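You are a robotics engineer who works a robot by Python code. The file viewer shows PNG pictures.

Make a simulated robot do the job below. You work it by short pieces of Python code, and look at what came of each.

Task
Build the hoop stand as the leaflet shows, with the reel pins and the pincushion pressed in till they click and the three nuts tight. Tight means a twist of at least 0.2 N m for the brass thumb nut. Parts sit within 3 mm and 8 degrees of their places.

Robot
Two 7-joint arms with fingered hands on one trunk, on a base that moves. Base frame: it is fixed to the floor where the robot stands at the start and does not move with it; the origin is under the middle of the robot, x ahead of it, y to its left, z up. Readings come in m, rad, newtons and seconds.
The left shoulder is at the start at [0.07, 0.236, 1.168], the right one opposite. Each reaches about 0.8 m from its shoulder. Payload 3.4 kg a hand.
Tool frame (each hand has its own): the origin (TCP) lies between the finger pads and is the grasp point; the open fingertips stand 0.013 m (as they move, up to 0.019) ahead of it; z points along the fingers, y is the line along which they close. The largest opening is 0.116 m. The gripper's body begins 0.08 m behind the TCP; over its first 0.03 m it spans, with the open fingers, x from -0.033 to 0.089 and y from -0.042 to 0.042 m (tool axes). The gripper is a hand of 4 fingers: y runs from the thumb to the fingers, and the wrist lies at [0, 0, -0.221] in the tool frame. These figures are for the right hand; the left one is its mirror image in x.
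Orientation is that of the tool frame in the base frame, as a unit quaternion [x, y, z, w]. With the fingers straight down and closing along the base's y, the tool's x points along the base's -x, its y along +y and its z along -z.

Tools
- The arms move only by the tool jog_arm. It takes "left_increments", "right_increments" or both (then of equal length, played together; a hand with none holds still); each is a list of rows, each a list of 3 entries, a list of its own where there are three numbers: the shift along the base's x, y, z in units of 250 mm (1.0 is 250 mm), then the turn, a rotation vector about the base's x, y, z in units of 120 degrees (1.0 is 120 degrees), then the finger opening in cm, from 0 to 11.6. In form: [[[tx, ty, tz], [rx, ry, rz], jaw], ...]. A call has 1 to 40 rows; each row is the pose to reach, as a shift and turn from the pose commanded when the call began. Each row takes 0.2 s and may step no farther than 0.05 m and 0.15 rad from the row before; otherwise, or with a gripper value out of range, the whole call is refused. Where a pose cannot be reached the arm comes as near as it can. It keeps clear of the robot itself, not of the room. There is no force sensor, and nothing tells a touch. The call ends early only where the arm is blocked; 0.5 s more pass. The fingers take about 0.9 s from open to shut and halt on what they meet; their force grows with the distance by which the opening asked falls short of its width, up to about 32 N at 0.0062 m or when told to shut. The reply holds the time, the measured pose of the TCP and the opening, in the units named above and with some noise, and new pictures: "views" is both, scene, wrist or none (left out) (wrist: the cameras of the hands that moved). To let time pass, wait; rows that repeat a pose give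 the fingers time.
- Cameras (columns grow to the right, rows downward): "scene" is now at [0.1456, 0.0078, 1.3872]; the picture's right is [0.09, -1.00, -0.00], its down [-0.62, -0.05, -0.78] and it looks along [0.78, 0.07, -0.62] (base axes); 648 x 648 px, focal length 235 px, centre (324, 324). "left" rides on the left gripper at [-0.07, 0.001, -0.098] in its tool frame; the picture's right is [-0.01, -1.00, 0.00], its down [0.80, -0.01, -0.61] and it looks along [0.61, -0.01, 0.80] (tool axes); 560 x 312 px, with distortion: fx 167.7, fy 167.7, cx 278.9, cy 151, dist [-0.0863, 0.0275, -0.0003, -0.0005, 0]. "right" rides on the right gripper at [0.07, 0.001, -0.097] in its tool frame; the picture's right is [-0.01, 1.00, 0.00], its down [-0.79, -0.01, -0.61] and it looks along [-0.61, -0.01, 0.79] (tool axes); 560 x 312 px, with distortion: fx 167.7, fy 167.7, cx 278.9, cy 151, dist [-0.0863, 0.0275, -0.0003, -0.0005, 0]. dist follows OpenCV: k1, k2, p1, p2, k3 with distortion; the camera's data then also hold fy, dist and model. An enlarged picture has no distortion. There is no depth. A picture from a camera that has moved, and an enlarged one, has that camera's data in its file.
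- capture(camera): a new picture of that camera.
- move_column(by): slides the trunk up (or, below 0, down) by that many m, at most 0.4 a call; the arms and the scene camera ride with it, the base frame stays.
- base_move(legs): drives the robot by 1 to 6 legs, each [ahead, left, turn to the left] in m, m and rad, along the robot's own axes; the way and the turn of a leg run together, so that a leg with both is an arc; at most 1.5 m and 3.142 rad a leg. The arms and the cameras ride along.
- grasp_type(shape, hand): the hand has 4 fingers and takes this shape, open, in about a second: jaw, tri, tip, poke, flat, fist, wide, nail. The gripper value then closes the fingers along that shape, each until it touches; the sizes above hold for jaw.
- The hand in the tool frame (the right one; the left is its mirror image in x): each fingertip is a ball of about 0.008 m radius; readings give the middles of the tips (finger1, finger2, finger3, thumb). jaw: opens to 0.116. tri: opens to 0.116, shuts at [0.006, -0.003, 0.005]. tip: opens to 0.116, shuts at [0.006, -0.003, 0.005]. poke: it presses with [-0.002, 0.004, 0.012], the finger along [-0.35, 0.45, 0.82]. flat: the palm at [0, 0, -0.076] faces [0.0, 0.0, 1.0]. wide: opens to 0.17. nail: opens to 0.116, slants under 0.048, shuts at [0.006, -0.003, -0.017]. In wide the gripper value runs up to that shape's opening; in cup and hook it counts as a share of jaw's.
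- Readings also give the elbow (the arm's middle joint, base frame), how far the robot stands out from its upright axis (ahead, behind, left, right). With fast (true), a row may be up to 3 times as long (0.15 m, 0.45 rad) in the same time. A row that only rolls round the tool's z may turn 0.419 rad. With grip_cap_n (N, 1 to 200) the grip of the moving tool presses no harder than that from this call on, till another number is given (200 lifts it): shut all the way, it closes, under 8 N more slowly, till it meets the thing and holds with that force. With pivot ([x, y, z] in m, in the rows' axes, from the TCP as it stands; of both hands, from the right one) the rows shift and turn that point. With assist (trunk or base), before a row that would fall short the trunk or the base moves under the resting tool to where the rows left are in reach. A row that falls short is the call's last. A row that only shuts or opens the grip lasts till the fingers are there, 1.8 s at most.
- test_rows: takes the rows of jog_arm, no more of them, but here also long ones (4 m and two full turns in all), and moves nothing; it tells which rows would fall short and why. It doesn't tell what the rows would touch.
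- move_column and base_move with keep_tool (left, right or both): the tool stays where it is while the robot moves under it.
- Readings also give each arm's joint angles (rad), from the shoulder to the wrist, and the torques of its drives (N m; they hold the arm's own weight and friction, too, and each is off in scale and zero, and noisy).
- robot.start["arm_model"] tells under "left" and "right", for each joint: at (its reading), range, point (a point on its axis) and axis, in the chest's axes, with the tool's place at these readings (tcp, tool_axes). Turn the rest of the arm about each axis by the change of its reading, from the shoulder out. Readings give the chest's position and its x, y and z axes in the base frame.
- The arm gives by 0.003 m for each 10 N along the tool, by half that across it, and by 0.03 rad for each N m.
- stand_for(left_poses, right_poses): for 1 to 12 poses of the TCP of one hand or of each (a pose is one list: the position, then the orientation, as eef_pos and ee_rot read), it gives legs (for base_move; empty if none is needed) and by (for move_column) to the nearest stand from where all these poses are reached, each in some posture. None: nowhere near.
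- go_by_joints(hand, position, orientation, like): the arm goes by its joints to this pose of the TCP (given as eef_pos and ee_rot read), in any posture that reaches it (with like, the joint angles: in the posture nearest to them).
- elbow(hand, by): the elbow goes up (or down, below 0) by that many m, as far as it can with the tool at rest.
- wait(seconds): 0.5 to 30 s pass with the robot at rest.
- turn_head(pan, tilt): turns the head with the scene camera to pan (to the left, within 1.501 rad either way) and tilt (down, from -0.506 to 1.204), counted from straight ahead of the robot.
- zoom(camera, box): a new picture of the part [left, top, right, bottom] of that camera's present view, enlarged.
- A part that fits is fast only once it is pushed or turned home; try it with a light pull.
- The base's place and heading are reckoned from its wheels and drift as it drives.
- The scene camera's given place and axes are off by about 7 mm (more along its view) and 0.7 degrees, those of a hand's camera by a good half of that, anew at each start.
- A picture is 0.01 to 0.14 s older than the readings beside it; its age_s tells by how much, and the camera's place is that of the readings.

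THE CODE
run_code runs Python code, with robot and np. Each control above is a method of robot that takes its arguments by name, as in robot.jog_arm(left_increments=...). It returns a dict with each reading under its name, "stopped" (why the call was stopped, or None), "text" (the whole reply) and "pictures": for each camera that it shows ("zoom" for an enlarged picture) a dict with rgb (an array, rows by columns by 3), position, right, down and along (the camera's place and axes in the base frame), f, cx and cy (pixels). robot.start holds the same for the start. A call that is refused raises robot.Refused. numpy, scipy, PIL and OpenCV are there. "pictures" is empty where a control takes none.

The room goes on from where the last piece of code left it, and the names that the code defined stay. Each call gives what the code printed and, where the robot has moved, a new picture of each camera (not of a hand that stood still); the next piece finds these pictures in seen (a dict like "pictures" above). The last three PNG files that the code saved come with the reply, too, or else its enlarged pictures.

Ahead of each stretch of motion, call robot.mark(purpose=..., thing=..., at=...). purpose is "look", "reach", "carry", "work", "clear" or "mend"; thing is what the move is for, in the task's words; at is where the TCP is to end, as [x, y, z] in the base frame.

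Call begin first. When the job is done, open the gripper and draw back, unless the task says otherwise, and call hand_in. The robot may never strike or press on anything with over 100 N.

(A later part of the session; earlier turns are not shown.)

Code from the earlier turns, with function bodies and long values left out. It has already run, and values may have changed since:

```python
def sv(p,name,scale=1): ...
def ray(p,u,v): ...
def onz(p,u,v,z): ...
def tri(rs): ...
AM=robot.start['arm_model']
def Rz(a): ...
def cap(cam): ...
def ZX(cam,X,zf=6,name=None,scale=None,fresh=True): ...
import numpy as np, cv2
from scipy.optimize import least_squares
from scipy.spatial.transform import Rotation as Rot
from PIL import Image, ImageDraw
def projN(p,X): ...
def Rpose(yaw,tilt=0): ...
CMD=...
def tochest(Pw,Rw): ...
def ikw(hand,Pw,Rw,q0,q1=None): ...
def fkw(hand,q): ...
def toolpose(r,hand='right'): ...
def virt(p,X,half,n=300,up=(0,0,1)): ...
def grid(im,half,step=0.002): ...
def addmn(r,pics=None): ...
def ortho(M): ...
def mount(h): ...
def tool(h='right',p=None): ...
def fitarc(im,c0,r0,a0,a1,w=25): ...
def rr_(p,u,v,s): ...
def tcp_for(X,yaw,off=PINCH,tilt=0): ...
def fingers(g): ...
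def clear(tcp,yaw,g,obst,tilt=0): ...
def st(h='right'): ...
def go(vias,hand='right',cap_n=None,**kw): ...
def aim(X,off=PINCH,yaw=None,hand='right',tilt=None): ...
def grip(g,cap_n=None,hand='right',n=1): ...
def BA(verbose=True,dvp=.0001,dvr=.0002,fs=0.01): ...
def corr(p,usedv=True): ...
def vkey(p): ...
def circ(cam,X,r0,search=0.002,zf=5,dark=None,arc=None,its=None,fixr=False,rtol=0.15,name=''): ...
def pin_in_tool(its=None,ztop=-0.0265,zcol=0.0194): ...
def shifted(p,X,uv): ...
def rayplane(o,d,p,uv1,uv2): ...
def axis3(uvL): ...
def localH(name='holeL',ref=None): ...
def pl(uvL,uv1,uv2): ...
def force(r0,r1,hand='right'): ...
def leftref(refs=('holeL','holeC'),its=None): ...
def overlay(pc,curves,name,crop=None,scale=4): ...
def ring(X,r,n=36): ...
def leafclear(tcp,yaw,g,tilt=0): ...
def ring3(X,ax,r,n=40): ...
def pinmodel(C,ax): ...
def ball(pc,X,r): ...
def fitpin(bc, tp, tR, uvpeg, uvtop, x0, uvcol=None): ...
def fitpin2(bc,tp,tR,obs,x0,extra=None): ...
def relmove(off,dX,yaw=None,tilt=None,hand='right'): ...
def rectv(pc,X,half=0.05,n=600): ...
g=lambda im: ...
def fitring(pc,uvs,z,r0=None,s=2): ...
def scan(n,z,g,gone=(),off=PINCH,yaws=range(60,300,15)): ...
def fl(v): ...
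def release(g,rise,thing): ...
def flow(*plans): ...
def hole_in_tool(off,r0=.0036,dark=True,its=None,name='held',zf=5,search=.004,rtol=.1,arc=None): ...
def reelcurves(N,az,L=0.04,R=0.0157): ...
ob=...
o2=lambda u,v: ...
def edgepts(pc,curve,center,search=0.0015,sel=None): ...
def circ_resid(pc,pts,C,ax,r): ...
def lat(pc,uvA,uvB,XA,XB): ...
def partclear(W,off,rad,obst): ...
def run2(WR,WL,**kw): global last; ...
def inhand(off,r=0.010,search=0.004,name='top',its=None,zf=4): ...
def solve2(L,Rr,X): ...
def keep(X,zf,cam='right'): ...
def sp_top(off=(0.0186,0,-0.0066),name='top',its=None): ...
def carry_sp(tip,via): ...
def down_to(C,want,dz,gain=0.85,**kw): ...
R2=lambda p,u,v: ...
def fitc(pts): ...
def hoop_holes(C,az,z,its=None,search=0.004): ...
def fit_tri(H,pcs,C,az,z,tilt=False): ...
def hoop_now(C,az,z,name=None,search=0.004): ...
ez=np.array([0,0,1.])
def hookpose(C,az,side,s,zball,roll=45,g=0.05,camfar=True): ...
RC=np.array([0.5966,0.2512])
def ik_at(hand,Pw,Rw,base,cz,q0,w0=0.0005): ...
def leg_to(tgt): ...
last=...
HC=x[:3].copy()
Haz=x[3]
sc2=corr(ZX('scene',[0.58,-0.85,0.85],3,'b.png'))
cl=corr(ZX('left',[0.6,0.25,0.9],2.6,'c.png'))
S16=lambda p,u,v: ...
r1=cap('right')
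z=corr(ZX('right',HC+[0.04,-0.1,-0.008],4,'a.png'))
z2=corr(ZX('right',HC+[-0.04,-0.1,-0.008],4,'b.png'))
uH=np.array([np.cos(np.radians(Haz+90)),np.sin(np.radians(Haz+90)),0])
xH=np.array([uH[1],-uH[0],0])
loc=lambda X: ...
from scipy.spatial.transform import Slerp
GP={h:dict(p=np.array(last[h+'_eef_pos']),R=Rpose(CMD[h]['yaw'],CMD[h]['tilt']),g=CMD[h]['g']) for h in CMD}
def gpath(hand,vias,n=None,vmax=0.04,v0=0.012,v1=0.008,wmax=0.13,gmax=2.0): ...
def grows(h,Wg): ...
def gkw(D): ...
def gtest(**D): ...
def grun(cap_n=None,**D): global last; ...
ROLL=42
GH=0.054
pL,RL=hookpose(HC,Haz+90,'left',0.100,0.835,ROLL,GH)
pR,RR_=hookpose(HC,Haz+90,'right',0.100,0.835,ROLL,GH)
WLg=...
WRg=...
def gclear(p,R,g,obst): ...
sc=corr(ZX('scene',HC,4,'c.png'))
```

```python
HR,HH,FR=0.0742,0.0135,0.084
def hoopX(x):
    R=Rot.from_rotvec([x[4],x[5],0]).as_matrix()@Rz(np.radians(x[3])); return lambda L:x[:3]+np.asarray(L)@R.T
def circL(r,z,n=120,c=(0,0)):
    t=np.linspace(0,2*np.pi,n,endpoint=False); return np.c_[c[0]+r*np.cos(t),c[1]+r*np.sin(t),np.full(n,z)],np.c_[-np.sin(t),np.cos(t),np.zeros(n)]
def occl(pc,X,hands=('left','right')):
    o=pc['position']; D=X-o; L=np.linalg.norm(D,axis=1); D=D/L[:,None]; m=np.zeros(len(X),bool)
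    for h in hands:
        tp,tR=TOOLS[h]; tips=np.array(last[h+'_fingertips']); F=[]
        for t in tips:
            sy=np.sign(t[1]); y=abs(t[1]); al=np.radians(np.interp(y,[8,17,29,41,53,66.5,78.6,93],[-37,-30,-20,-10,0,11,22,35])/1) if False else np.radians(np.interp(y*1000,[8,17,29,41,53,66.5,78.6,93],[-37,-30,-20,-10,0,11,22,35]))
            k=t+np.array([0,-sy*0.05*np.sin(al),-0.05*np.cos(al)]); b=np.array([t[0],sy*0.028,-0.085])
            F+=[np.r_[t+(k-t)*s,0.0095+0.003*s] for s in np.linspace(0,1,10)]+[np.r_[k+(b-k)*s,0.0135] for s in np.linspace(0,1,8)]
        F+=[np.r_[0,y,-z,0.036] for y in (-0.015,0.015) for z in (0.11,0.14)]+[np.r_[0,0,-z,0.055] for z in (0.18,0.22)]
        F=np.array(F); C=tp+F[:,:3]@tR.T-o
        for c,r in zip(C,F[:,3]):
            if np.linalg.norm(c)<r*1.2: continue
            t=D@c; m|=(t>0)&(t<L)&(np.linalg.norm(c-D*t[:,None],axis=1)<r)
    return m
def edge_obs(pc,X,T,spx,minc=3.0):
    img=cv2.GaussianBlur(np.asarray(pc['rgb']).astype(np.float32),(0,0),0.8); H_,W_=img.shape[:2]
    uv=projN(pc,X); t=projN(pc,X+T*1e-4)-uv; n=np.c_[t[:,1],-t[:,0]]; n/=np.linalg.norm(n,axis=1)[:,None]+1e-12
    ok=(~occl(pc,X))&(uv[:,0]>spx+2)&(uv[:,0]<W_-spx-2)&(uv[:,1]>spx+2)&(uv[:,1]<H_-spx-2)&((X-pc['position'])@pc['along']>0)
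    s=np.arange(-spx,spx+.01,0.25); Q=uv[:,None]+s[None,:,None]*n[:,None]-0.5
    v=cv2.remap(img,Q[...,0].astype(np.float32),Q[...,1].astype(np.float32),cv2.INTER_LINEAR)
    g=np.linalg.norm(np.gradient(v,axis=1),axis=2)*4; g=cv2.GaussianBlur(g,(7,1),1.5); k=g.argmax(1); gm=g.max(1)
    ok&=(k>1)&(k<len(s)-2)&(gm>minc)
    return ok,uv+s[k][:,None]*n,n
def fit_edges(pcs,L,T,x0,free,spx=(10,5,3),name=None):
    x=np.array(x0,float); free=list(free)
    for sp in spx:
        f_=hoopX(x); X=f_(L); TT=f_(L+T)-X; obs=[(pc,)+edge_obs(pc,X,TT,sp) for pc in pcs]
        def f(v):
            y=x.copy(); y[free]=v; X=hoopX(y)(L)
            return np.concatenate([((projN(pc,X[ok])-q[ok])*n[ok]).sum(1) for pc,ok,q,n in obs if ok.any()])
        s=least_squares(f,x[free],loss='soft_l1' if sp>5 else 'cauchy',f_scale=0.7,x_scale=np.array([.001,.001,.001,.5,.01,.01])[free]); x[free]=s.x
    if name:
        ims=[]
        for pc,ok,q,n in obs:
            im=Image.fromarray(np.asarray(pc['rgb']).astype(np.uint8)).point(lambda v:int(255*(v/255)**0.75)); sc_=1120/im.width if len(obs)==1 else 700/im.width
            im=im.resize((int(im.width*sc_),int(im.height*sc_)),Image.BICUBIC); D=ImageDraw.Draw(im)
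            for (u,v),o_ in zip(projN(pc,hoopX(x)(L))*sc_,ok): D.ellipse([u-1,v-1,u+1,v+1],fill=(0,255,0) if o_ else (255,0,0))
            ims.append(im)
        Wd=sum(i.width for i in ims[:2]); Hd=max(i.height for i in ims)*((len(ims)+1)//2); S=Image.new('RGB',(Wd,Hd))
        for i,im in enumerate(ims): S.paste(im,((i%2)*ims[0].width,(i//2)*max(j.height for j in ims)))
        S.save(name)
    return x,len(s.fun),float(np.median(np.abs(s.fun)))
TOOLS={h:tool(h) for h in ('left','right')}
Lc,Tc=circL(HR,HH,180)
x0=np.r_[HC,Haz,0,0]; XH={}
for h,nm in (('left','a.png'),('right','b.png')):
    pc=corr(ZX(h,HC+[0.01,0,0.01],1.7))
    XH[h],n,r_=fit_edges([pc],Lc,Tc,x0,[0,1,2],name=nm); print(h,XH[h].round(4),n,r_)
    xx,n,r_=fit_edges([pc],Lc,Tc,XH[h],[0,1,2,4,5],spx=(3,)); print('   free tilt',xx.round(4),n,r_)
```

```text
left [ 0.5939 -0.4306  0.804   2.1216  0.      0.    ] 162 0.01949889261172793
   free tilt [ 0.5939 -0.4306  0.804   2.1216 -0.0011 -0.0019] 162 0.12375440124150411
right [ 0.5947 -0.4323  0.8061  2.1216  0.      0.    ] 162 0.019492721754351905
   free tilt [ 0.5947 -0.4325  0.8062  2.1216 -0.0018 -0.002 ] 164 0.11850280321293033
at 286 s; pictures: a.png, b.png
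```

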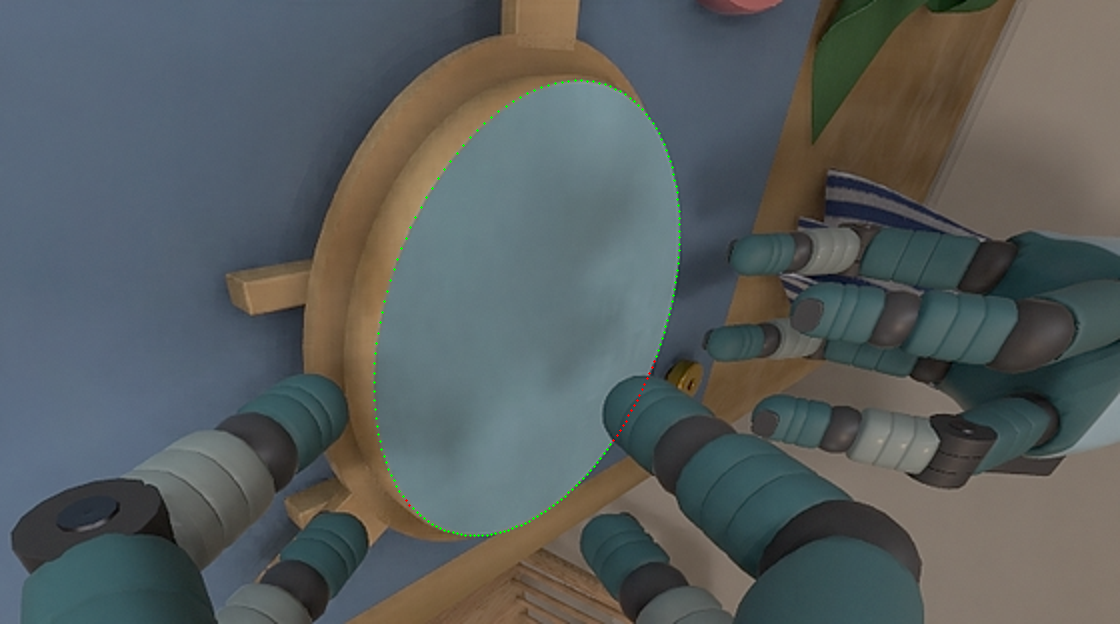

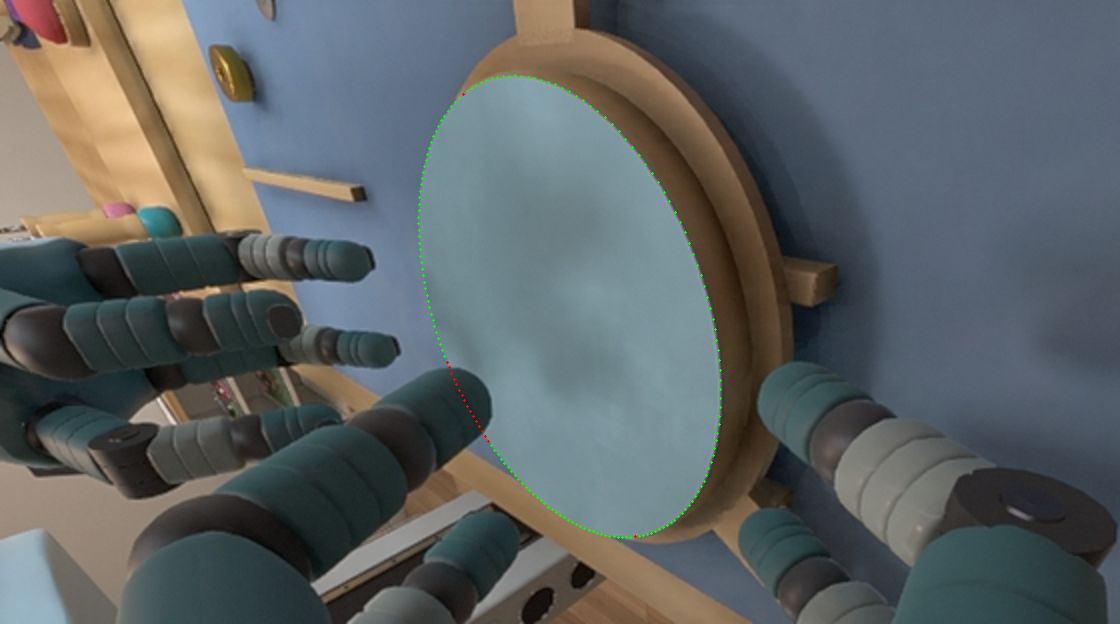

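```python
for h,nm in (('left','a.png'),('right','b.png')):
    tp,tR=TOOLS[h]; sgn=1 if h=='left' else -1
    Xc=HC+uH*sgn*0.09+xH*0.012+[0,0,0.008]
    pc=corr(ZX(h,Xc,3.2)); f_=hoopX(XH[h])
    cur=[ball(pc,tp+tR@np.array([sx*0.019,0.035,0.005]),0.008) for sx in (1,-1)]
    arc=lambda r,z:f_(np.array([[r*np.cos(t),r*np.sin(t),z] for t in np.radians(sgn*np.linspace(55,110,30))]))
    cur+=[arc(0.084,0),arc(0.084,-0.007),arc(0.0742,0.0135)]
    ye=0.0915 if h=='left' else -0.0885
    cur+=[f_(np.array([[xx,ye,zz] for xx in (0.0275,0.0345) for zz in np.linspace(-0.007,-0.018,12)]))]
    overlay(pc,cur,nm,150,4)
```

```text
at 286 s; pictures: a.png, b.png
```

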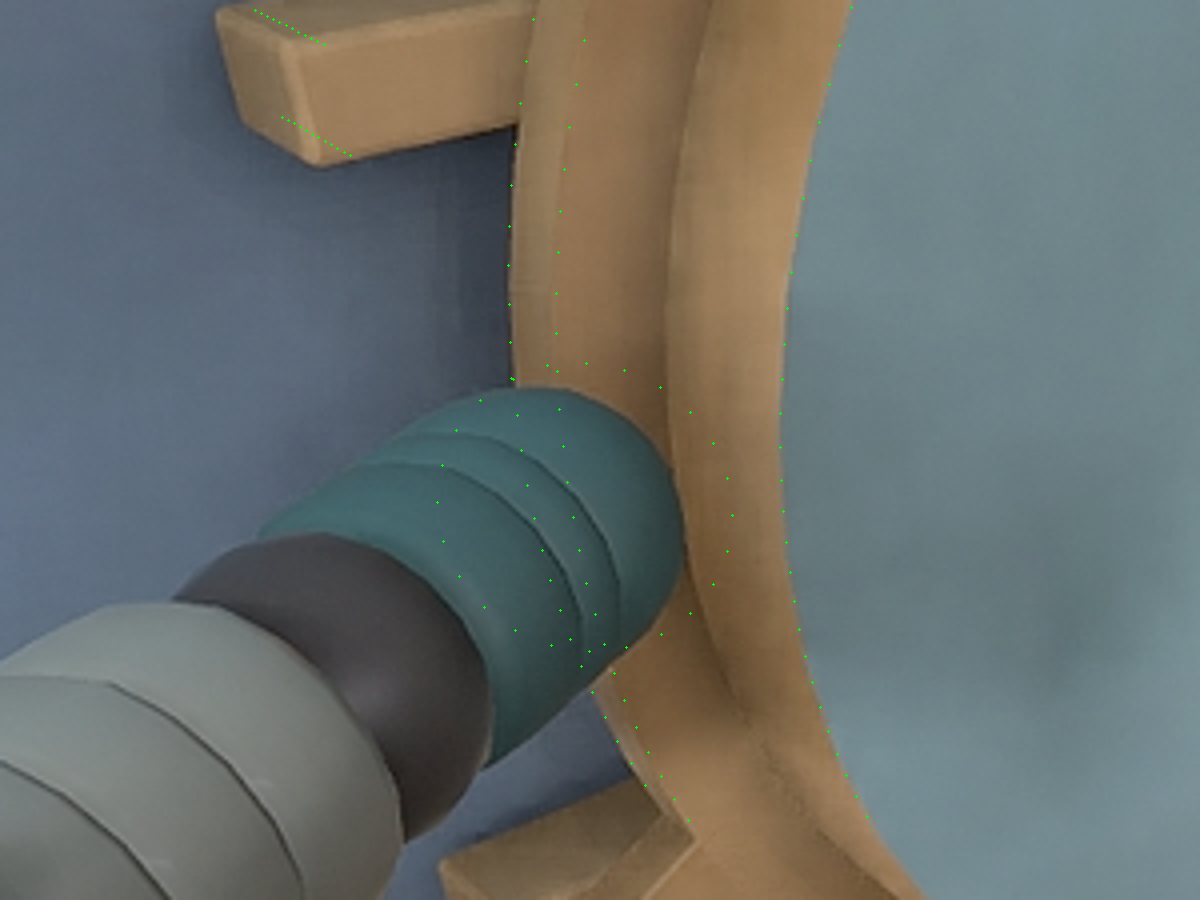

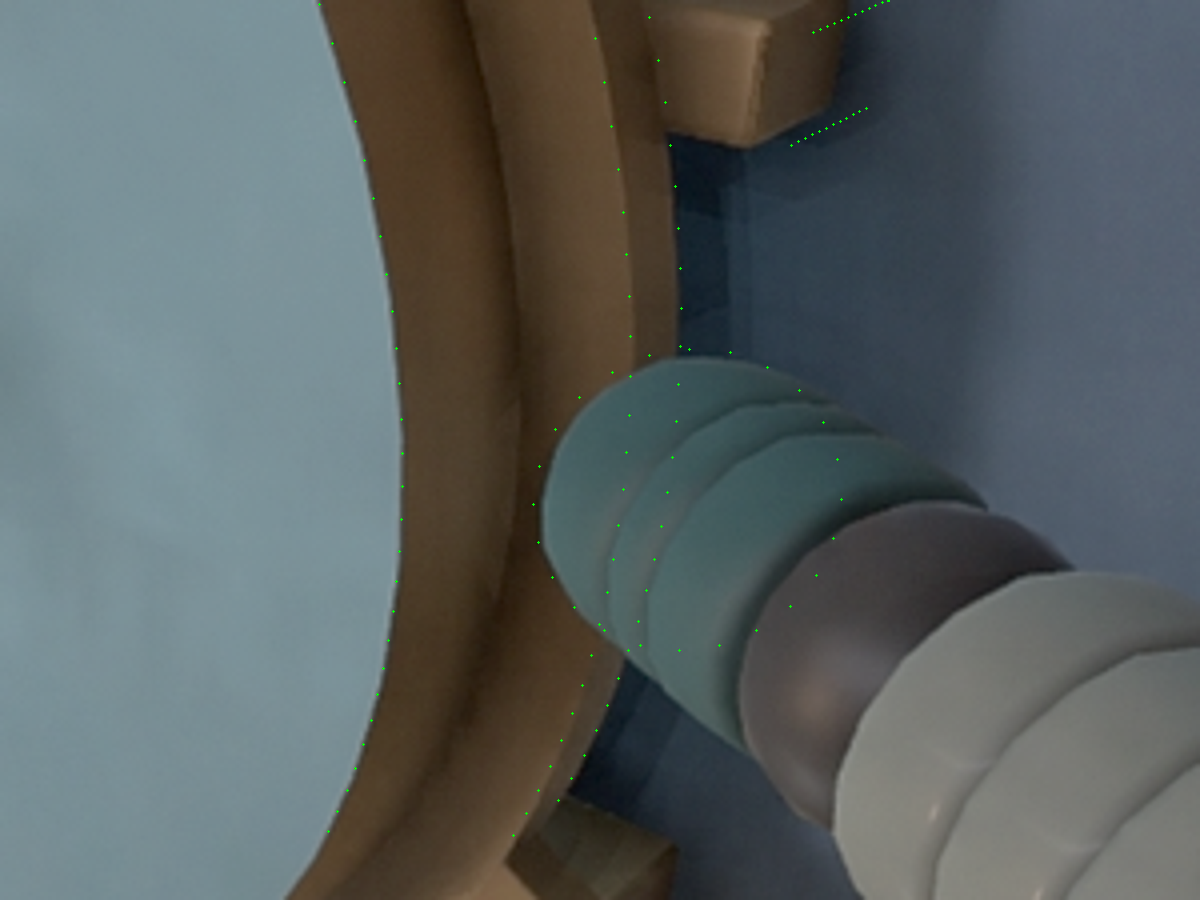

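```python
HC=XH['right'][:3].copy(); Ch=HC-0.002*xH
def hookW(h,C,az,s,z,corr_=None):
    p,R=hookpose(C,az,h,s,z,ROLL,GH); return (p+(DE[h] if corr_ is None else corr_),R,GH*100)
DE={h:0.7*(GP[h]['p']-TOOLS[h][0]) for h in GP}; print(DE)
Wg={h:[hookW(h,Ch,Haz+90,s,z) for s,z in ((0.100,0.829),(0.100,0.819),(0.0995,0.809),(0.099,0.802),(0.098,0.798),(0.096,0.7963))] for h in GP}
gtest(**Wg); r0=last; grun(**Wg)
TOOLS={h:tool(h) for h in GP}
for h,nm in (('left','a.png'),('right','b.png')):
    print(force(r0,last,h))
    pc=corr(ZX(h,HC+[0.01,0,0.01],1.5))
    xx,n,r_=fit_edges([pc],Lc,Tc,XH[h],[0,1,2],name=nm); XH[h]=xx; tp,tR=TOOLS[h]
    print(h,xx.round(4),n,[((tp+tR@np.array([sx*0.019,0.035,0.005])-xx[:3])@np.c_[xH,uH,ez]*1000).round(1) for sx in (1,-1)])
    ZX(h,HC+uH*(0.09 if h=='left' else -0.09)+[0,0,-0.005],3,nm)
```

```text
{'left': array([ 0.0002,  0.0003, -0.0002]), 'right': array([-0.001 ,  0.0006,  0.0003])}
every row is in reach
left fingertips at the last pose, as now bent (base frame): [[0.607, -0.336, 0.796], [0.569, -0.338, 0.796], [0.571, -0.389, 0.843], [0.609, -0.388, 0.843]]
right fingertips at the last pose, as now bent (base frame): [[0.615, -0.528, 0.796], [0.577, -0.53, 0.797], [0.575, -0.477, 0.843], [0.612, -0.476, 0.843]]
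t=287.2 left cmd=[ 0.5901 -0.3588  0.8232] err mm=[-0.7  0.4 -0.3] mrad=[ 3.  3. -0.] w=0.0538 q=[1.051, -0.197, -1.628, 1.262, -2.039, 0.735, -0.049] elbow=[0.5382, 0.0876, 1.0346] tq=[8.42, -4.08, 5.25, 2.83, 0.0, -0.42, -0.07]
t=287.2 right cmd=[ 0.5944 -0.5051  0.8237] err mm=[ 1.3 -0.  -0.6] mrad=[ 0. -2.  2.] w=0.0535 q=[1.347, 1.504, -1.918, 1.339, -0.703, 1.306, -2.121] elbow=[0.3503, -0.5725, 1.1468] tq=[4.6, 0.96, 4.68, 0.12, 0.36, 0.23, 0.08]
[-1.1 -3.9 -3.7]
left [ 0.5942 -0.4303  0.8042  2.1216  0.      0.    ] 146 [array([-21.2,  94.8,  -8.4]), array([16.8, 94.8, -8.5])]
[-0.4  1.8 -2.7]
right [ 0.5942 -0.4312  0.8058  2.1216  0.      0.    ] 142 [array([ 17.8, -96.5,  -9.7]), array([-20.2, -96.6,  -9.8])]
at 287 s; pictures: scene, right, left, a.png, b.png
```

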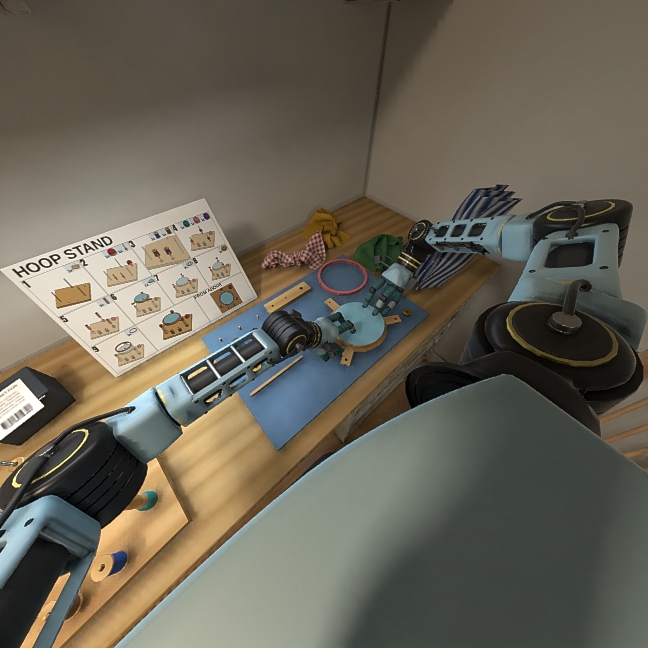

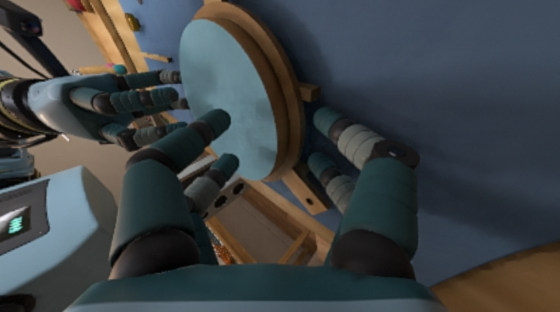

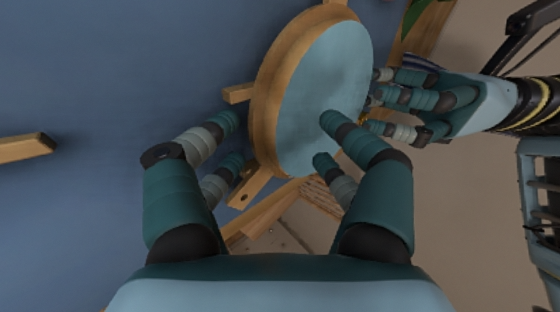

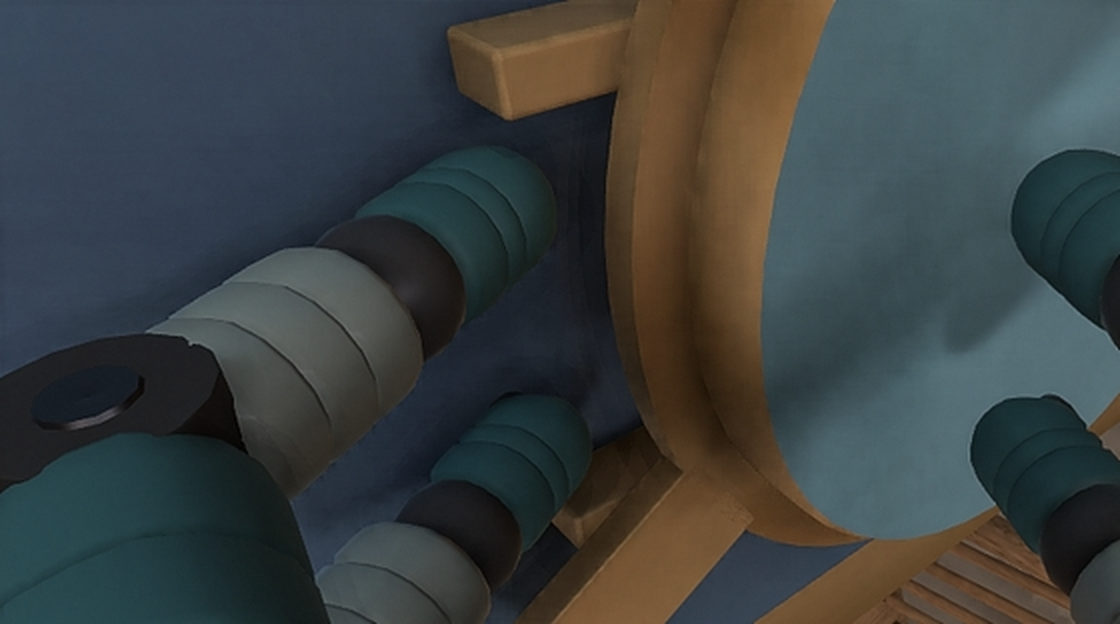

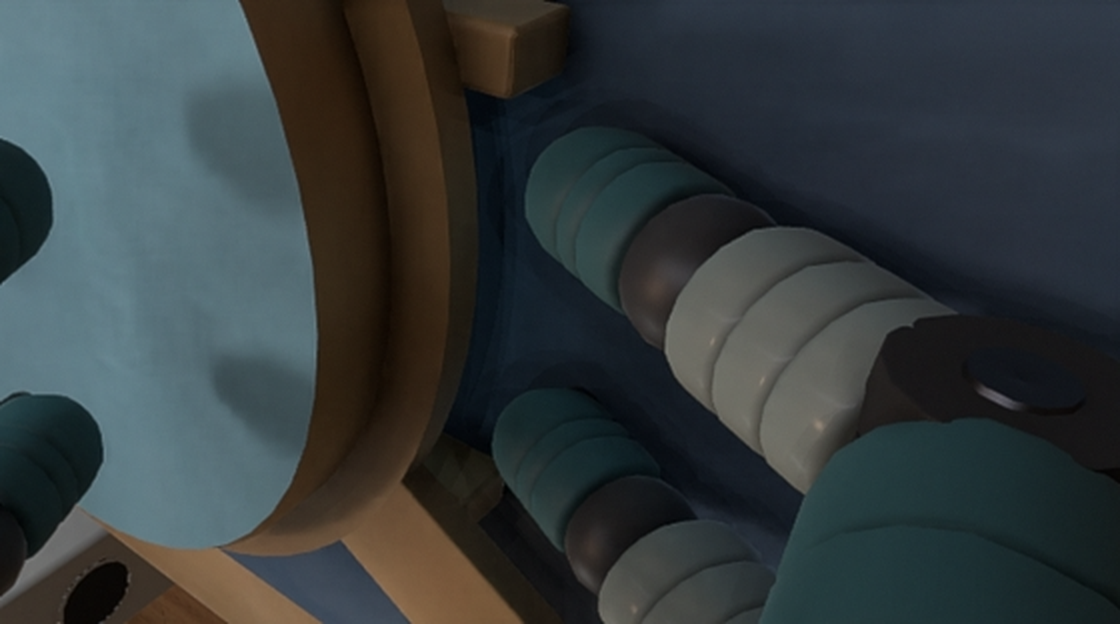

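```python
robot.mark(purpose="reach",thing="hoop",at=(GP['right']['p']+0.015*uH).round(4).tolist())
sg={'left':-1,'right':1}
Wg={h:[(GP[h]['p']+sg[h]*uH*d+[0,0,dz]-(xH*0.0007*min(1,d/0.005) if h=='right' else 0),GP[h]['R'],GP[h]['g']) for d,dz in ((0.003,-0.0004),(0.006,-0.0006),(0.008,-0.0006),(0.010,-0.0004),(0.012,0),(0.0135,0.0005),(0.015,0.001))] for h in GP}
r0=last; grun(**Wg)
def hoop_hands(names=('a.png','b.png'),dz=0,free=(0,1,2,4,5),spx=(10,5,3)):
    global TOOLS
    TOOLS={h:tool(h) for h in GP}
    for h,nm in zip(('left','right'),names):
        x0=XH[h].copy(); x0[:3]+=dz if np.ndim(dz) else [0,0,dz]
        pc=corr(ZX(h,x0[:3]+[0.01,0,0.01],1.5))
        xx,n,r_=fit_edges([pc],Lc,Tc,x0,free,spx=spx,name=nm); XH[h]=xx; tp,tR=TOOLS[h]; a=np.radians(xx[3]); Bm=Rz(a)
        print(h,xx[:4].round(4),'tilt',np.degrees(xx[4:]).round(2),n,round(r_,2),'balls',[((tp+tR@np.array([sx*0.019,0.035,0.005])-xx[:3])@Bm*1000).round(1) for sx in (1,-1)])
hoop_hands(dz=0.004)
for h in GP: print(force(r0,last,h),last[h+'_fingertips'])
ZX('scene',HC,4,'c.png');
```

```text
t=289.2 left cmd=[ 0.5907 -0.3738  0.8242] err mm=[ 0.2 -1.6  0.1] mrad=[5. 4. 2.] w=0.0544 q=[1.049, -0.264, -1.623, 1.175, -2.016, 0.731, -0.082] elbow=[0.5309, 0.0724, 1.0341] tq=[9.29, -3.35, 5.71, 2.86, -0.11, -0.49, -0.11]
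t=289.2 right cmd=[ 0.5931 -0.4901  0.8247] err mm=[ 1.   0.1 -0.6] mrad=[-3. -2.  2.] w=0.0541 q=[1.349, 1.527, -1.909, 1.415, -0.728, 1.269, -2.075] elbow=[0.3438, -0.5722, 1.1471] tq=[4.97, 1.39, 5.15, -0.36, 0.6, 0.32, -0.01]
left [ 0.5943 -0.4367  0.8093  2.1216] tilt [-2.48 -0.52] 137 0.06 balls [array([-20.2,  84.1, -11.9]), array([ 17.8,  84.2, -12.1])]
right [ 0.5941 -0.4365  0.8105  2.1216] tilt [-2.6  -0.41] 144 0.02 balls [array([ 17.1, -76.1, -13.4]), array([-20.9, -76.2, -13.5])]
[0.7 1.7 2.1] [[-0.0188, 0.0354, 0.005], [0.0189, 0.0362, 0.0044], [0.0192, -0.0347, 0.0053], [-0.0191, -0.0351, 0.0047]]
[ 0.1 -0.9  2.4] [[0.0186, 0.036, 0.0052], [-0.0193, 0.0359, 0.0052], [-0.019, -0.0349, 0.0055], [0.0178, -0.0348, 0.0053]]
at 289 s; pictures: scene, right, left, a.png, b.png, c.png
```

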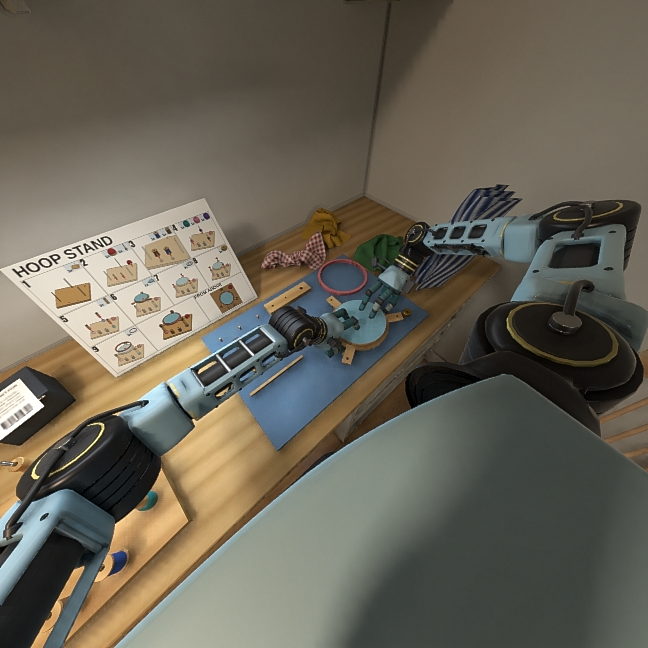

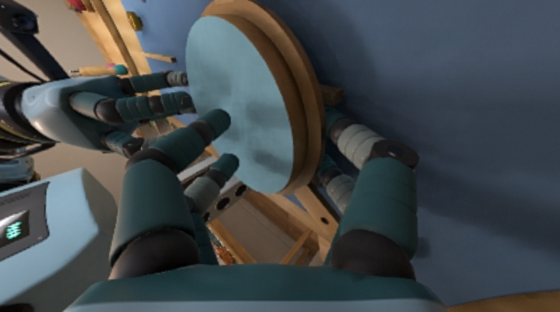

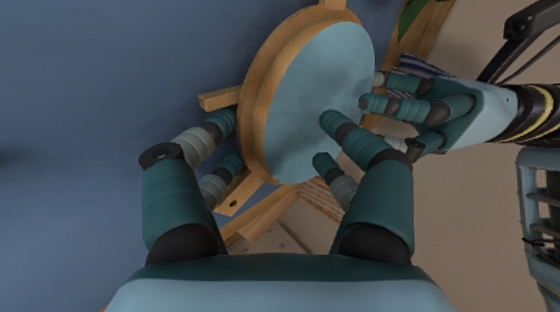

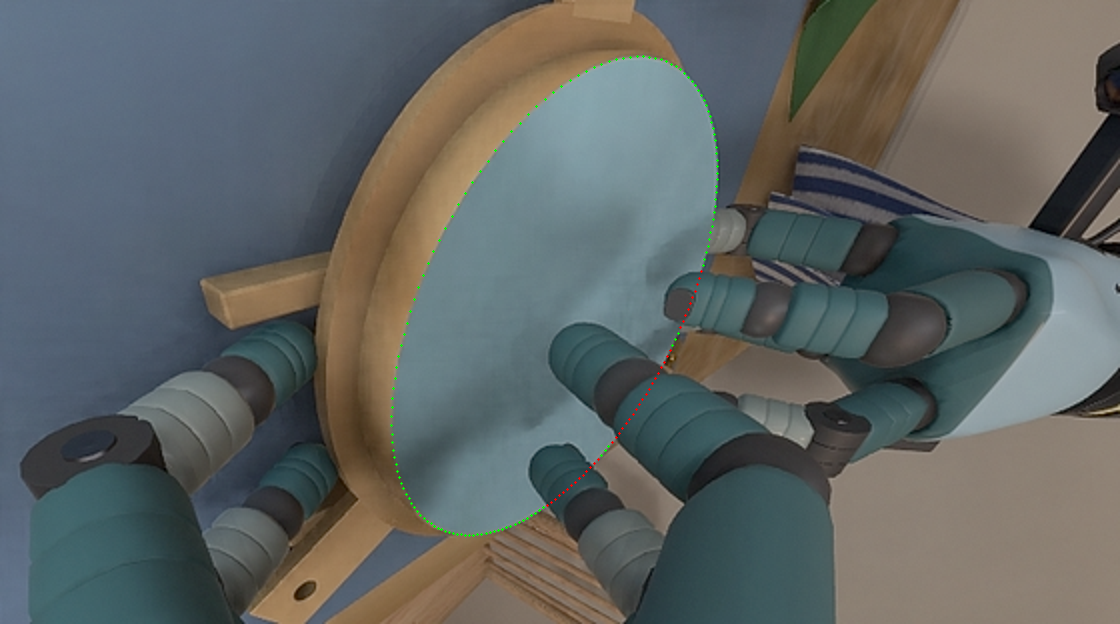

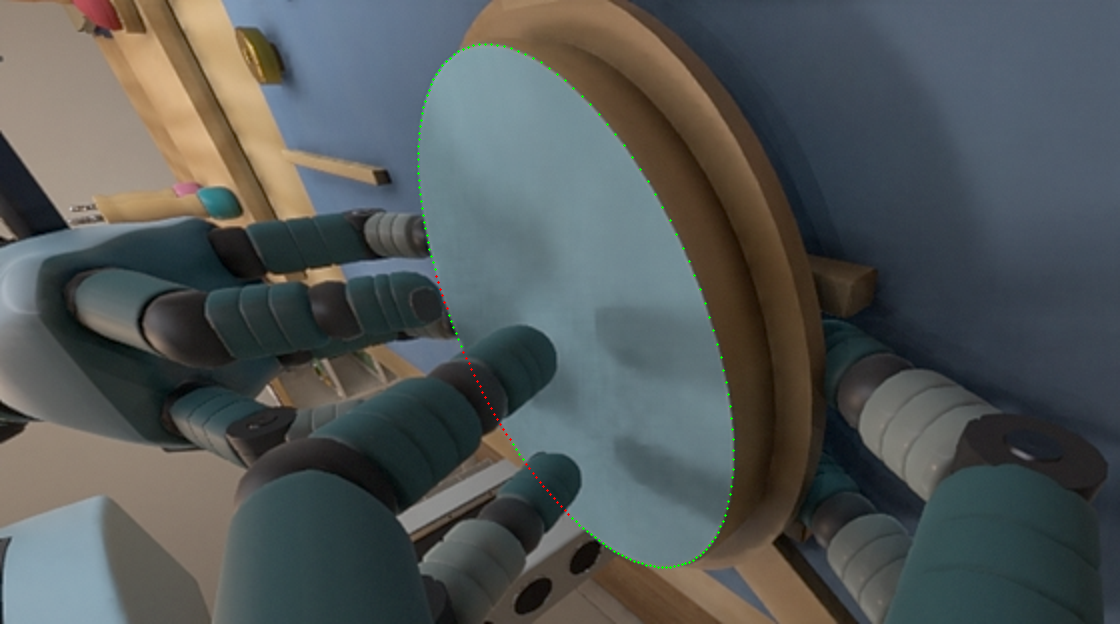

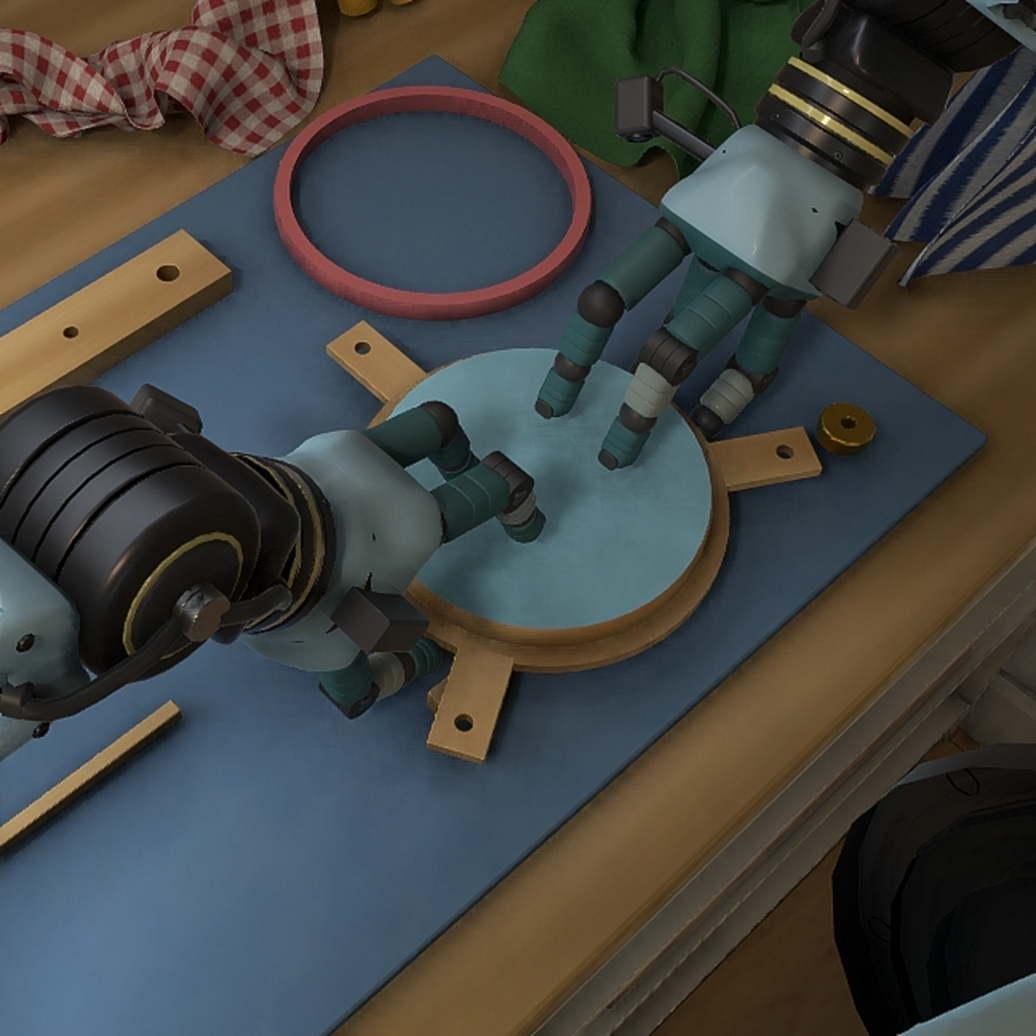

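```python
ze=corr(ZX('right',[0.55,0.10,0.96],4,'a.png'))
el=np.array(last['left_elbow'])
print(projN(ze,np.array([el,el-[0,0,0.06],[0.548,0.144,0.92]]))*2)
for roll in (42,57,65):
    p,R=hookpose(HC,Haz+90,'left',0.078,0.795,roll,GH)
    for q1 in (1.05,0.95,0.85):
        q,err=ikw('left',p,R,last['left_joint angles'],q1); print(roll,q.round(2),round(err,4),fkw('left',q)[2][3].round(3))
```

```text
[[-59.0588 477.6825]
 [302.5829 420.4369]
 [510.0378 276.5105]]
42 [ 1.05 -0.28 -1.63  1.14 -1.99  0.71 -0.11] 0.0 [0.529 0.066 1.039]
42 [ 0.95 -0.28 -1.52  1.14 -2.09  0.79 -0.17] 0.0 [0.517 0.066 1.02 ]
42 [ 0.85 -0.29 -1.4   1.14 -2.2   0.86 -0.23] 0.0 [0.503 0.064 1.003]
57 [ 1.05 -0.12 -1.74  1.27 -1.96  0.35 -0.1 ] 0.0 [0.539 0.106 1.03 ]
57 [ 0.95 -0.11 -1.63  1.27 -2.    0.43 -0.2 ] 0.0 [0.526 0.109 1.01 ]
57 [ 0.85 -0.11 -1.51  1.27 -2.06  0.51 -0.29] 0.0 [0.512 0.109 0.992]
65 [ 1.05 -0.08 -1.81  1.29 -1.83  0.13 -0.22] 0.0 [0.54  0.119 1.027]
65 [ 0.95 -0.06 -1.69  1.29 -1.83  0.22 -0.36] 0.0 [0.528 0.123 1.007]
65 [ 0.85 -0.05 -1.58  1.29 -1.87  0.31 -0.45] 0.0 [0.513 0.125 0.988]
at 289 s; pictures: a.png
```

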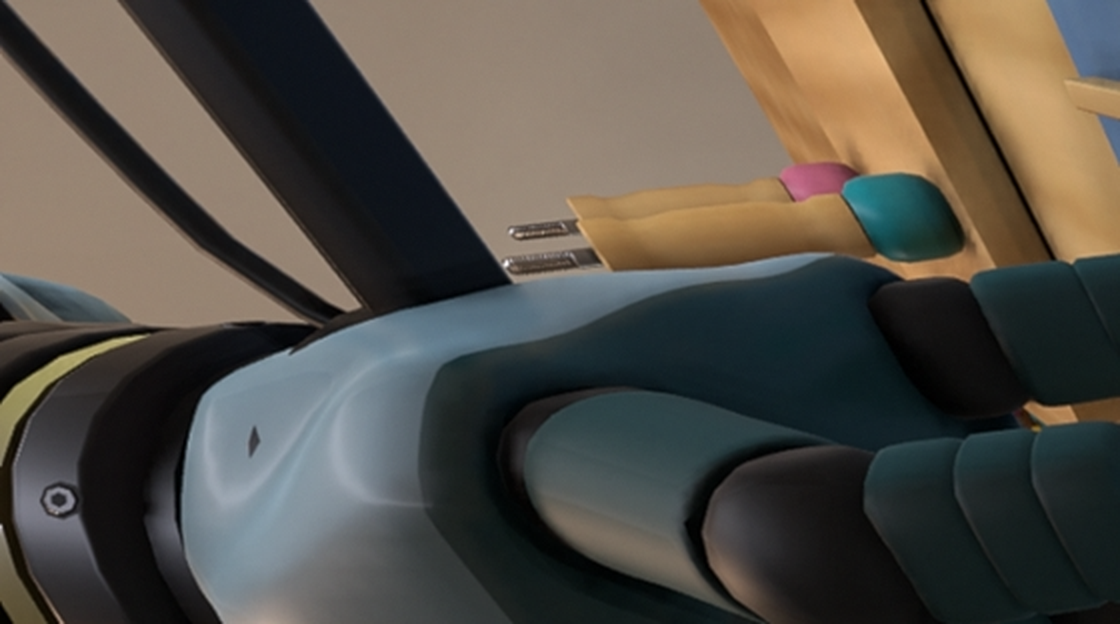

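```python
import inspect
print(XH, HC, Haz, uH, xH, RC)
print(ob)
for c in ['scene','left','right']:
    p=cap(c); sv(p,c+'.png',1.6 if c=='scene' else 2)
```

```text
{'left': array([ 0.5943, -0.4367,  0.8093,  2.1216, -0.0433, -0.0091]), 'right': array([ 0.5941, -0.4365,  0.8105,  2.1216, -0.0454, -0.0072])} [ 0.5947 -0.4323  0.8061] 2.121647406158956 [-0.037   0.9993  0.    ] [0.9993 0.037  0.    ] [0.5966 0.2512]
{'rodL': (0.528, 0.345, 0.003, 0.92), 'rodR': (0.55, 0.147, 0.003, 0.92), 'rodF': (0.7106, 0.2644, 0.003, 0.92), 'cush': (0.7015, 0.163, 0.022, 0.836)}
at 289 s; pictures: scene.png, left.png, right.png
```

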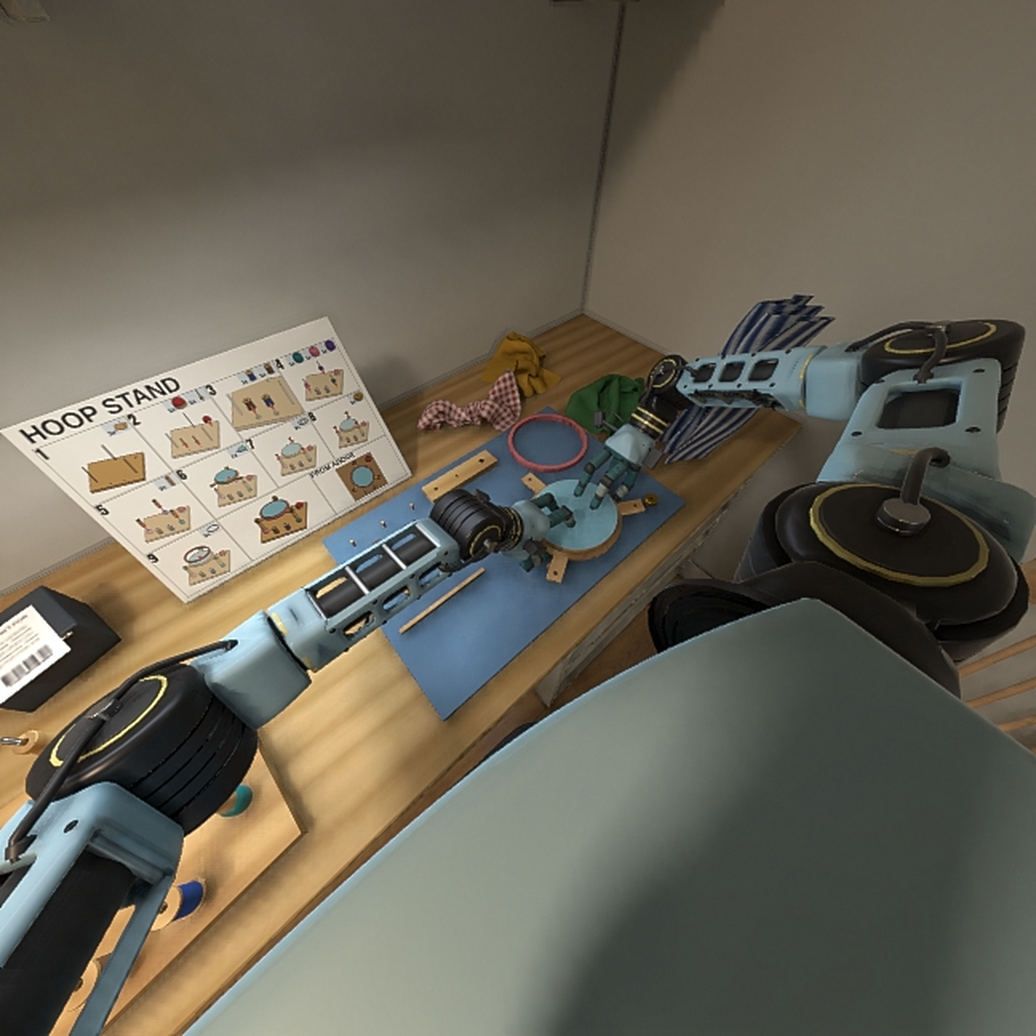

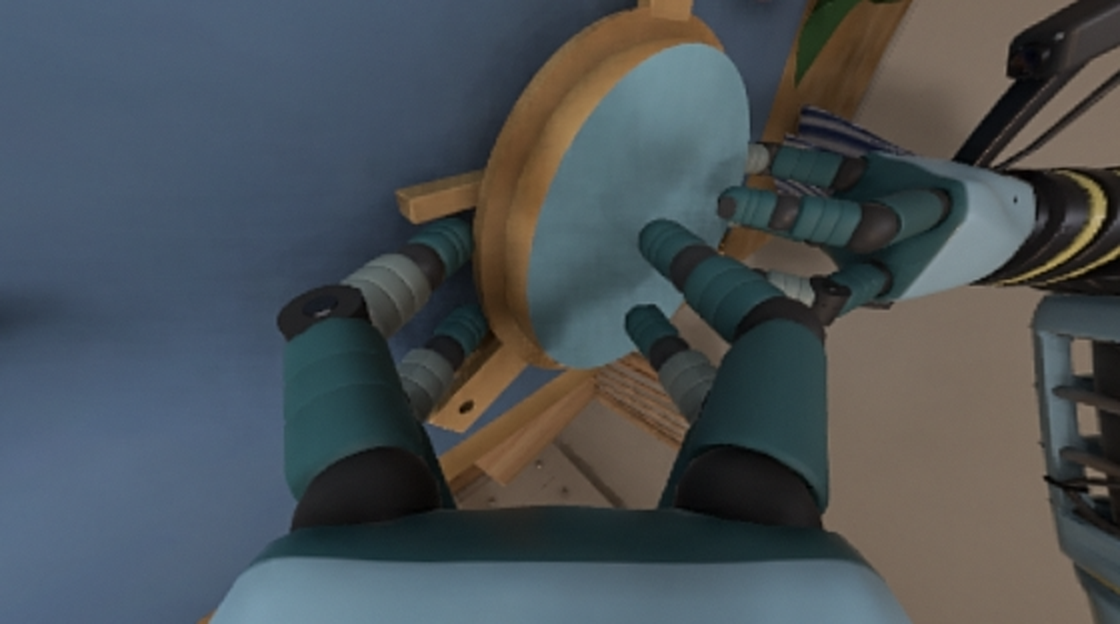

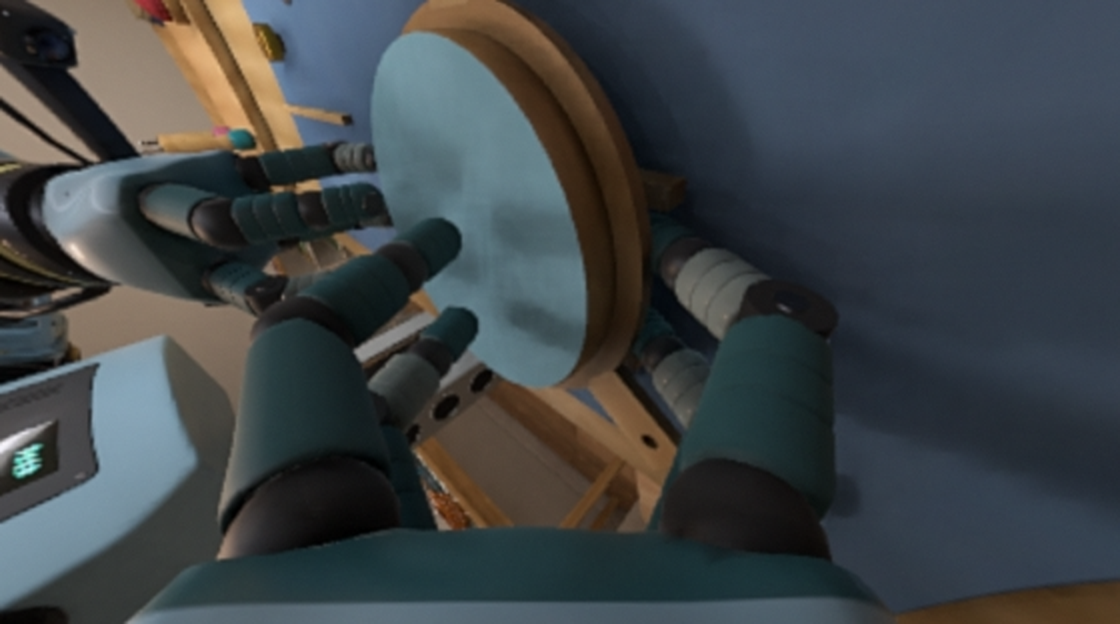

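```python
def ballof(h):
    c=GP[h]; return c['p']+c['R']@np.array([0,c['g']/200+0.008,0.005])
def hookB(h,B,az,roll,g):
    p,R=hookpose(B,az,h,0,B[2],roll,g/100); return (p,R,g)
bL=ballof('left'); bR=ballof('right'); print(bL,bR, hookB('left',bL,Haz+90,42,5.4)[0], GP['left']['p'])
seq=[(-0.3,-1.2,38),(-0.3,-2.5,35),(0.8,-2.6,36),(1.6,-2.6,40),(2.3,-2.5,45),(3.0,-2.3,50),(3.7,-2.1,55),(4.5,-1.8,59),(5.5,-1.6,60),(6.5,-1.5,60),(7.2,-1.5,60)]
WL=[hookB('left',bL-uH*d/1000+ez*z/1000,Haz+90,r,5.4) for d,z,r in seq]
gtest(left=WL)
q=np.array(last['left_joint angles'])
for w in WL:
    q,e=ikw('left',w[0],w[1],q); pts=fkw('left',q)[2]
print(q.round(2),e,[p.round(3) for p in pts])
```

```text
[ 0.5898 -0.3511  0.7971] [ 0.5939 -0.5127  0.7976] [ 0.5907 -0.3738  0.8242] [ 0.5907 -0.3738  0.8242]
every row is in reach
left fingertips at the last pose, as now bent (base frame): [[0.608, -0.358, 0.795], [0.57, -0.359, 0.795], [0.571, -0.395, 0.857], [0.609, -0.393, 0.856]]
[ 0.92 -0.1  -1.61  1.27 -1.98  0.38 -0.25] 1.968575474923581e-08 [array([0.309, 0.101, 1.167]), array([0.309, 0.168, 1.168]), array([0.374, 0.16 , 1.118]), array([0.522, 0.112, 1.003]), array([0.557, 0.022, 0.971]), array([ 0.583, -0.18 ,  0.939]), array([ 0.585, -0.227,  0.912])]
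at 289 s; pictures: scene
```

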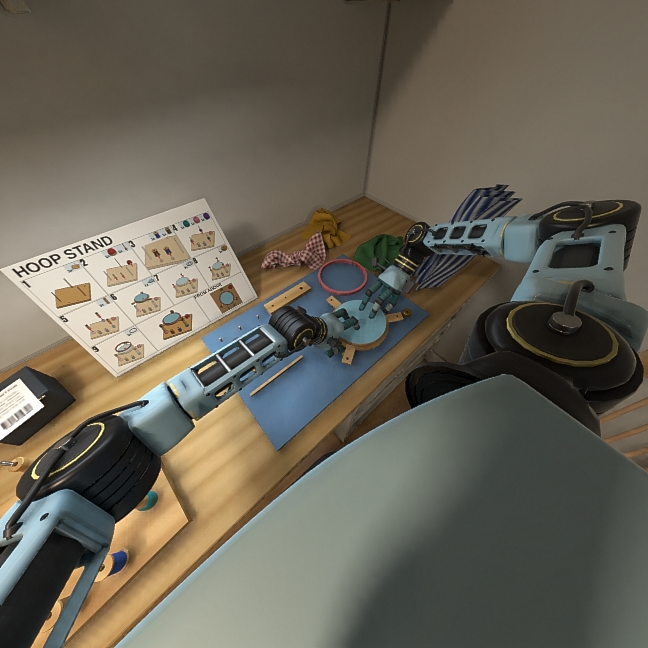

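```python
robot.mark(purpose='reach',thing='hoop',at=[float(v) for v in WL[-1][0]])
r=robot.elbow(hand='left',by=0.05); last=r
print(r['stopped'],r['left_elbow'],r['left_joint angles'],r['left_eef_pos'],r['chest position'])
q=np.array(last['left_joint angles'])
for w in WL:
    q,e=ikw('left',w[0],w[1],q); pts=fkw('left',q)[2]
print(q.round(2),e,[p.round(3) for p in pts])
print(np.array(AM['left']['range']))
gtest(left=WL)
hoop_hands()
```

```text
None [0.5474, 0.0644, 1.0819] [1.253, -0.297, -1.852, 1.173, -1.801, 0.555, 0.019] [0.5894, -0.3758, 0.8237] [0.241, -0.0679, 1.1674]
[ 1.12 -0.14 -1.85  1.27 -1.94  0.21 -0.02] 4.9583307500857077e-08 [array([0.308, 0.101, 1.168]), array([0.308, 0.168, 1.168]), array([0.381, 0.157, 1.132]), array([0.545, 0.104, 1.044]), array([0.575, 0.016, 1.003]), array([ 0.583, -0.18 ,  0.939]), array([ 0.585, -0.227,  0.912])]
[[-1.1519  2.9671]
 [-0.4014  2.5656]
 [-2.5656  2.5656]
 [ 0.0349  2.5133]
 [-2.8623  2.8623]
 [-2.0071  2.0071]
 [-3.002   3.002 ]]
every row is in reach
left fingertips at the last pose, as now bent (base frame): [[0.608, -0.358, 0.796], [0.57, -0.36, 0.796], [0.571, -0.395, 0.857], [0.609, -0.393, 0.856]]
left [ 0.594  -0.4381  0.8097  2.1216] tilt [-2.94 -0.21] 138 0.2 balls [array([-19.9,  85.3, -12.2]), array([ 18.1,  85.4, -12.4])]
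right [ 0.5942 -0.439   0.8108  2.1216] tilt [-3.05 -0.13] 143 0.02 balls [array([ 17.6, -74.3, -14.3]), array([-20.4, -74.3, -14.4])]
at 290 s; pictures: scene, a.png, b.png
```

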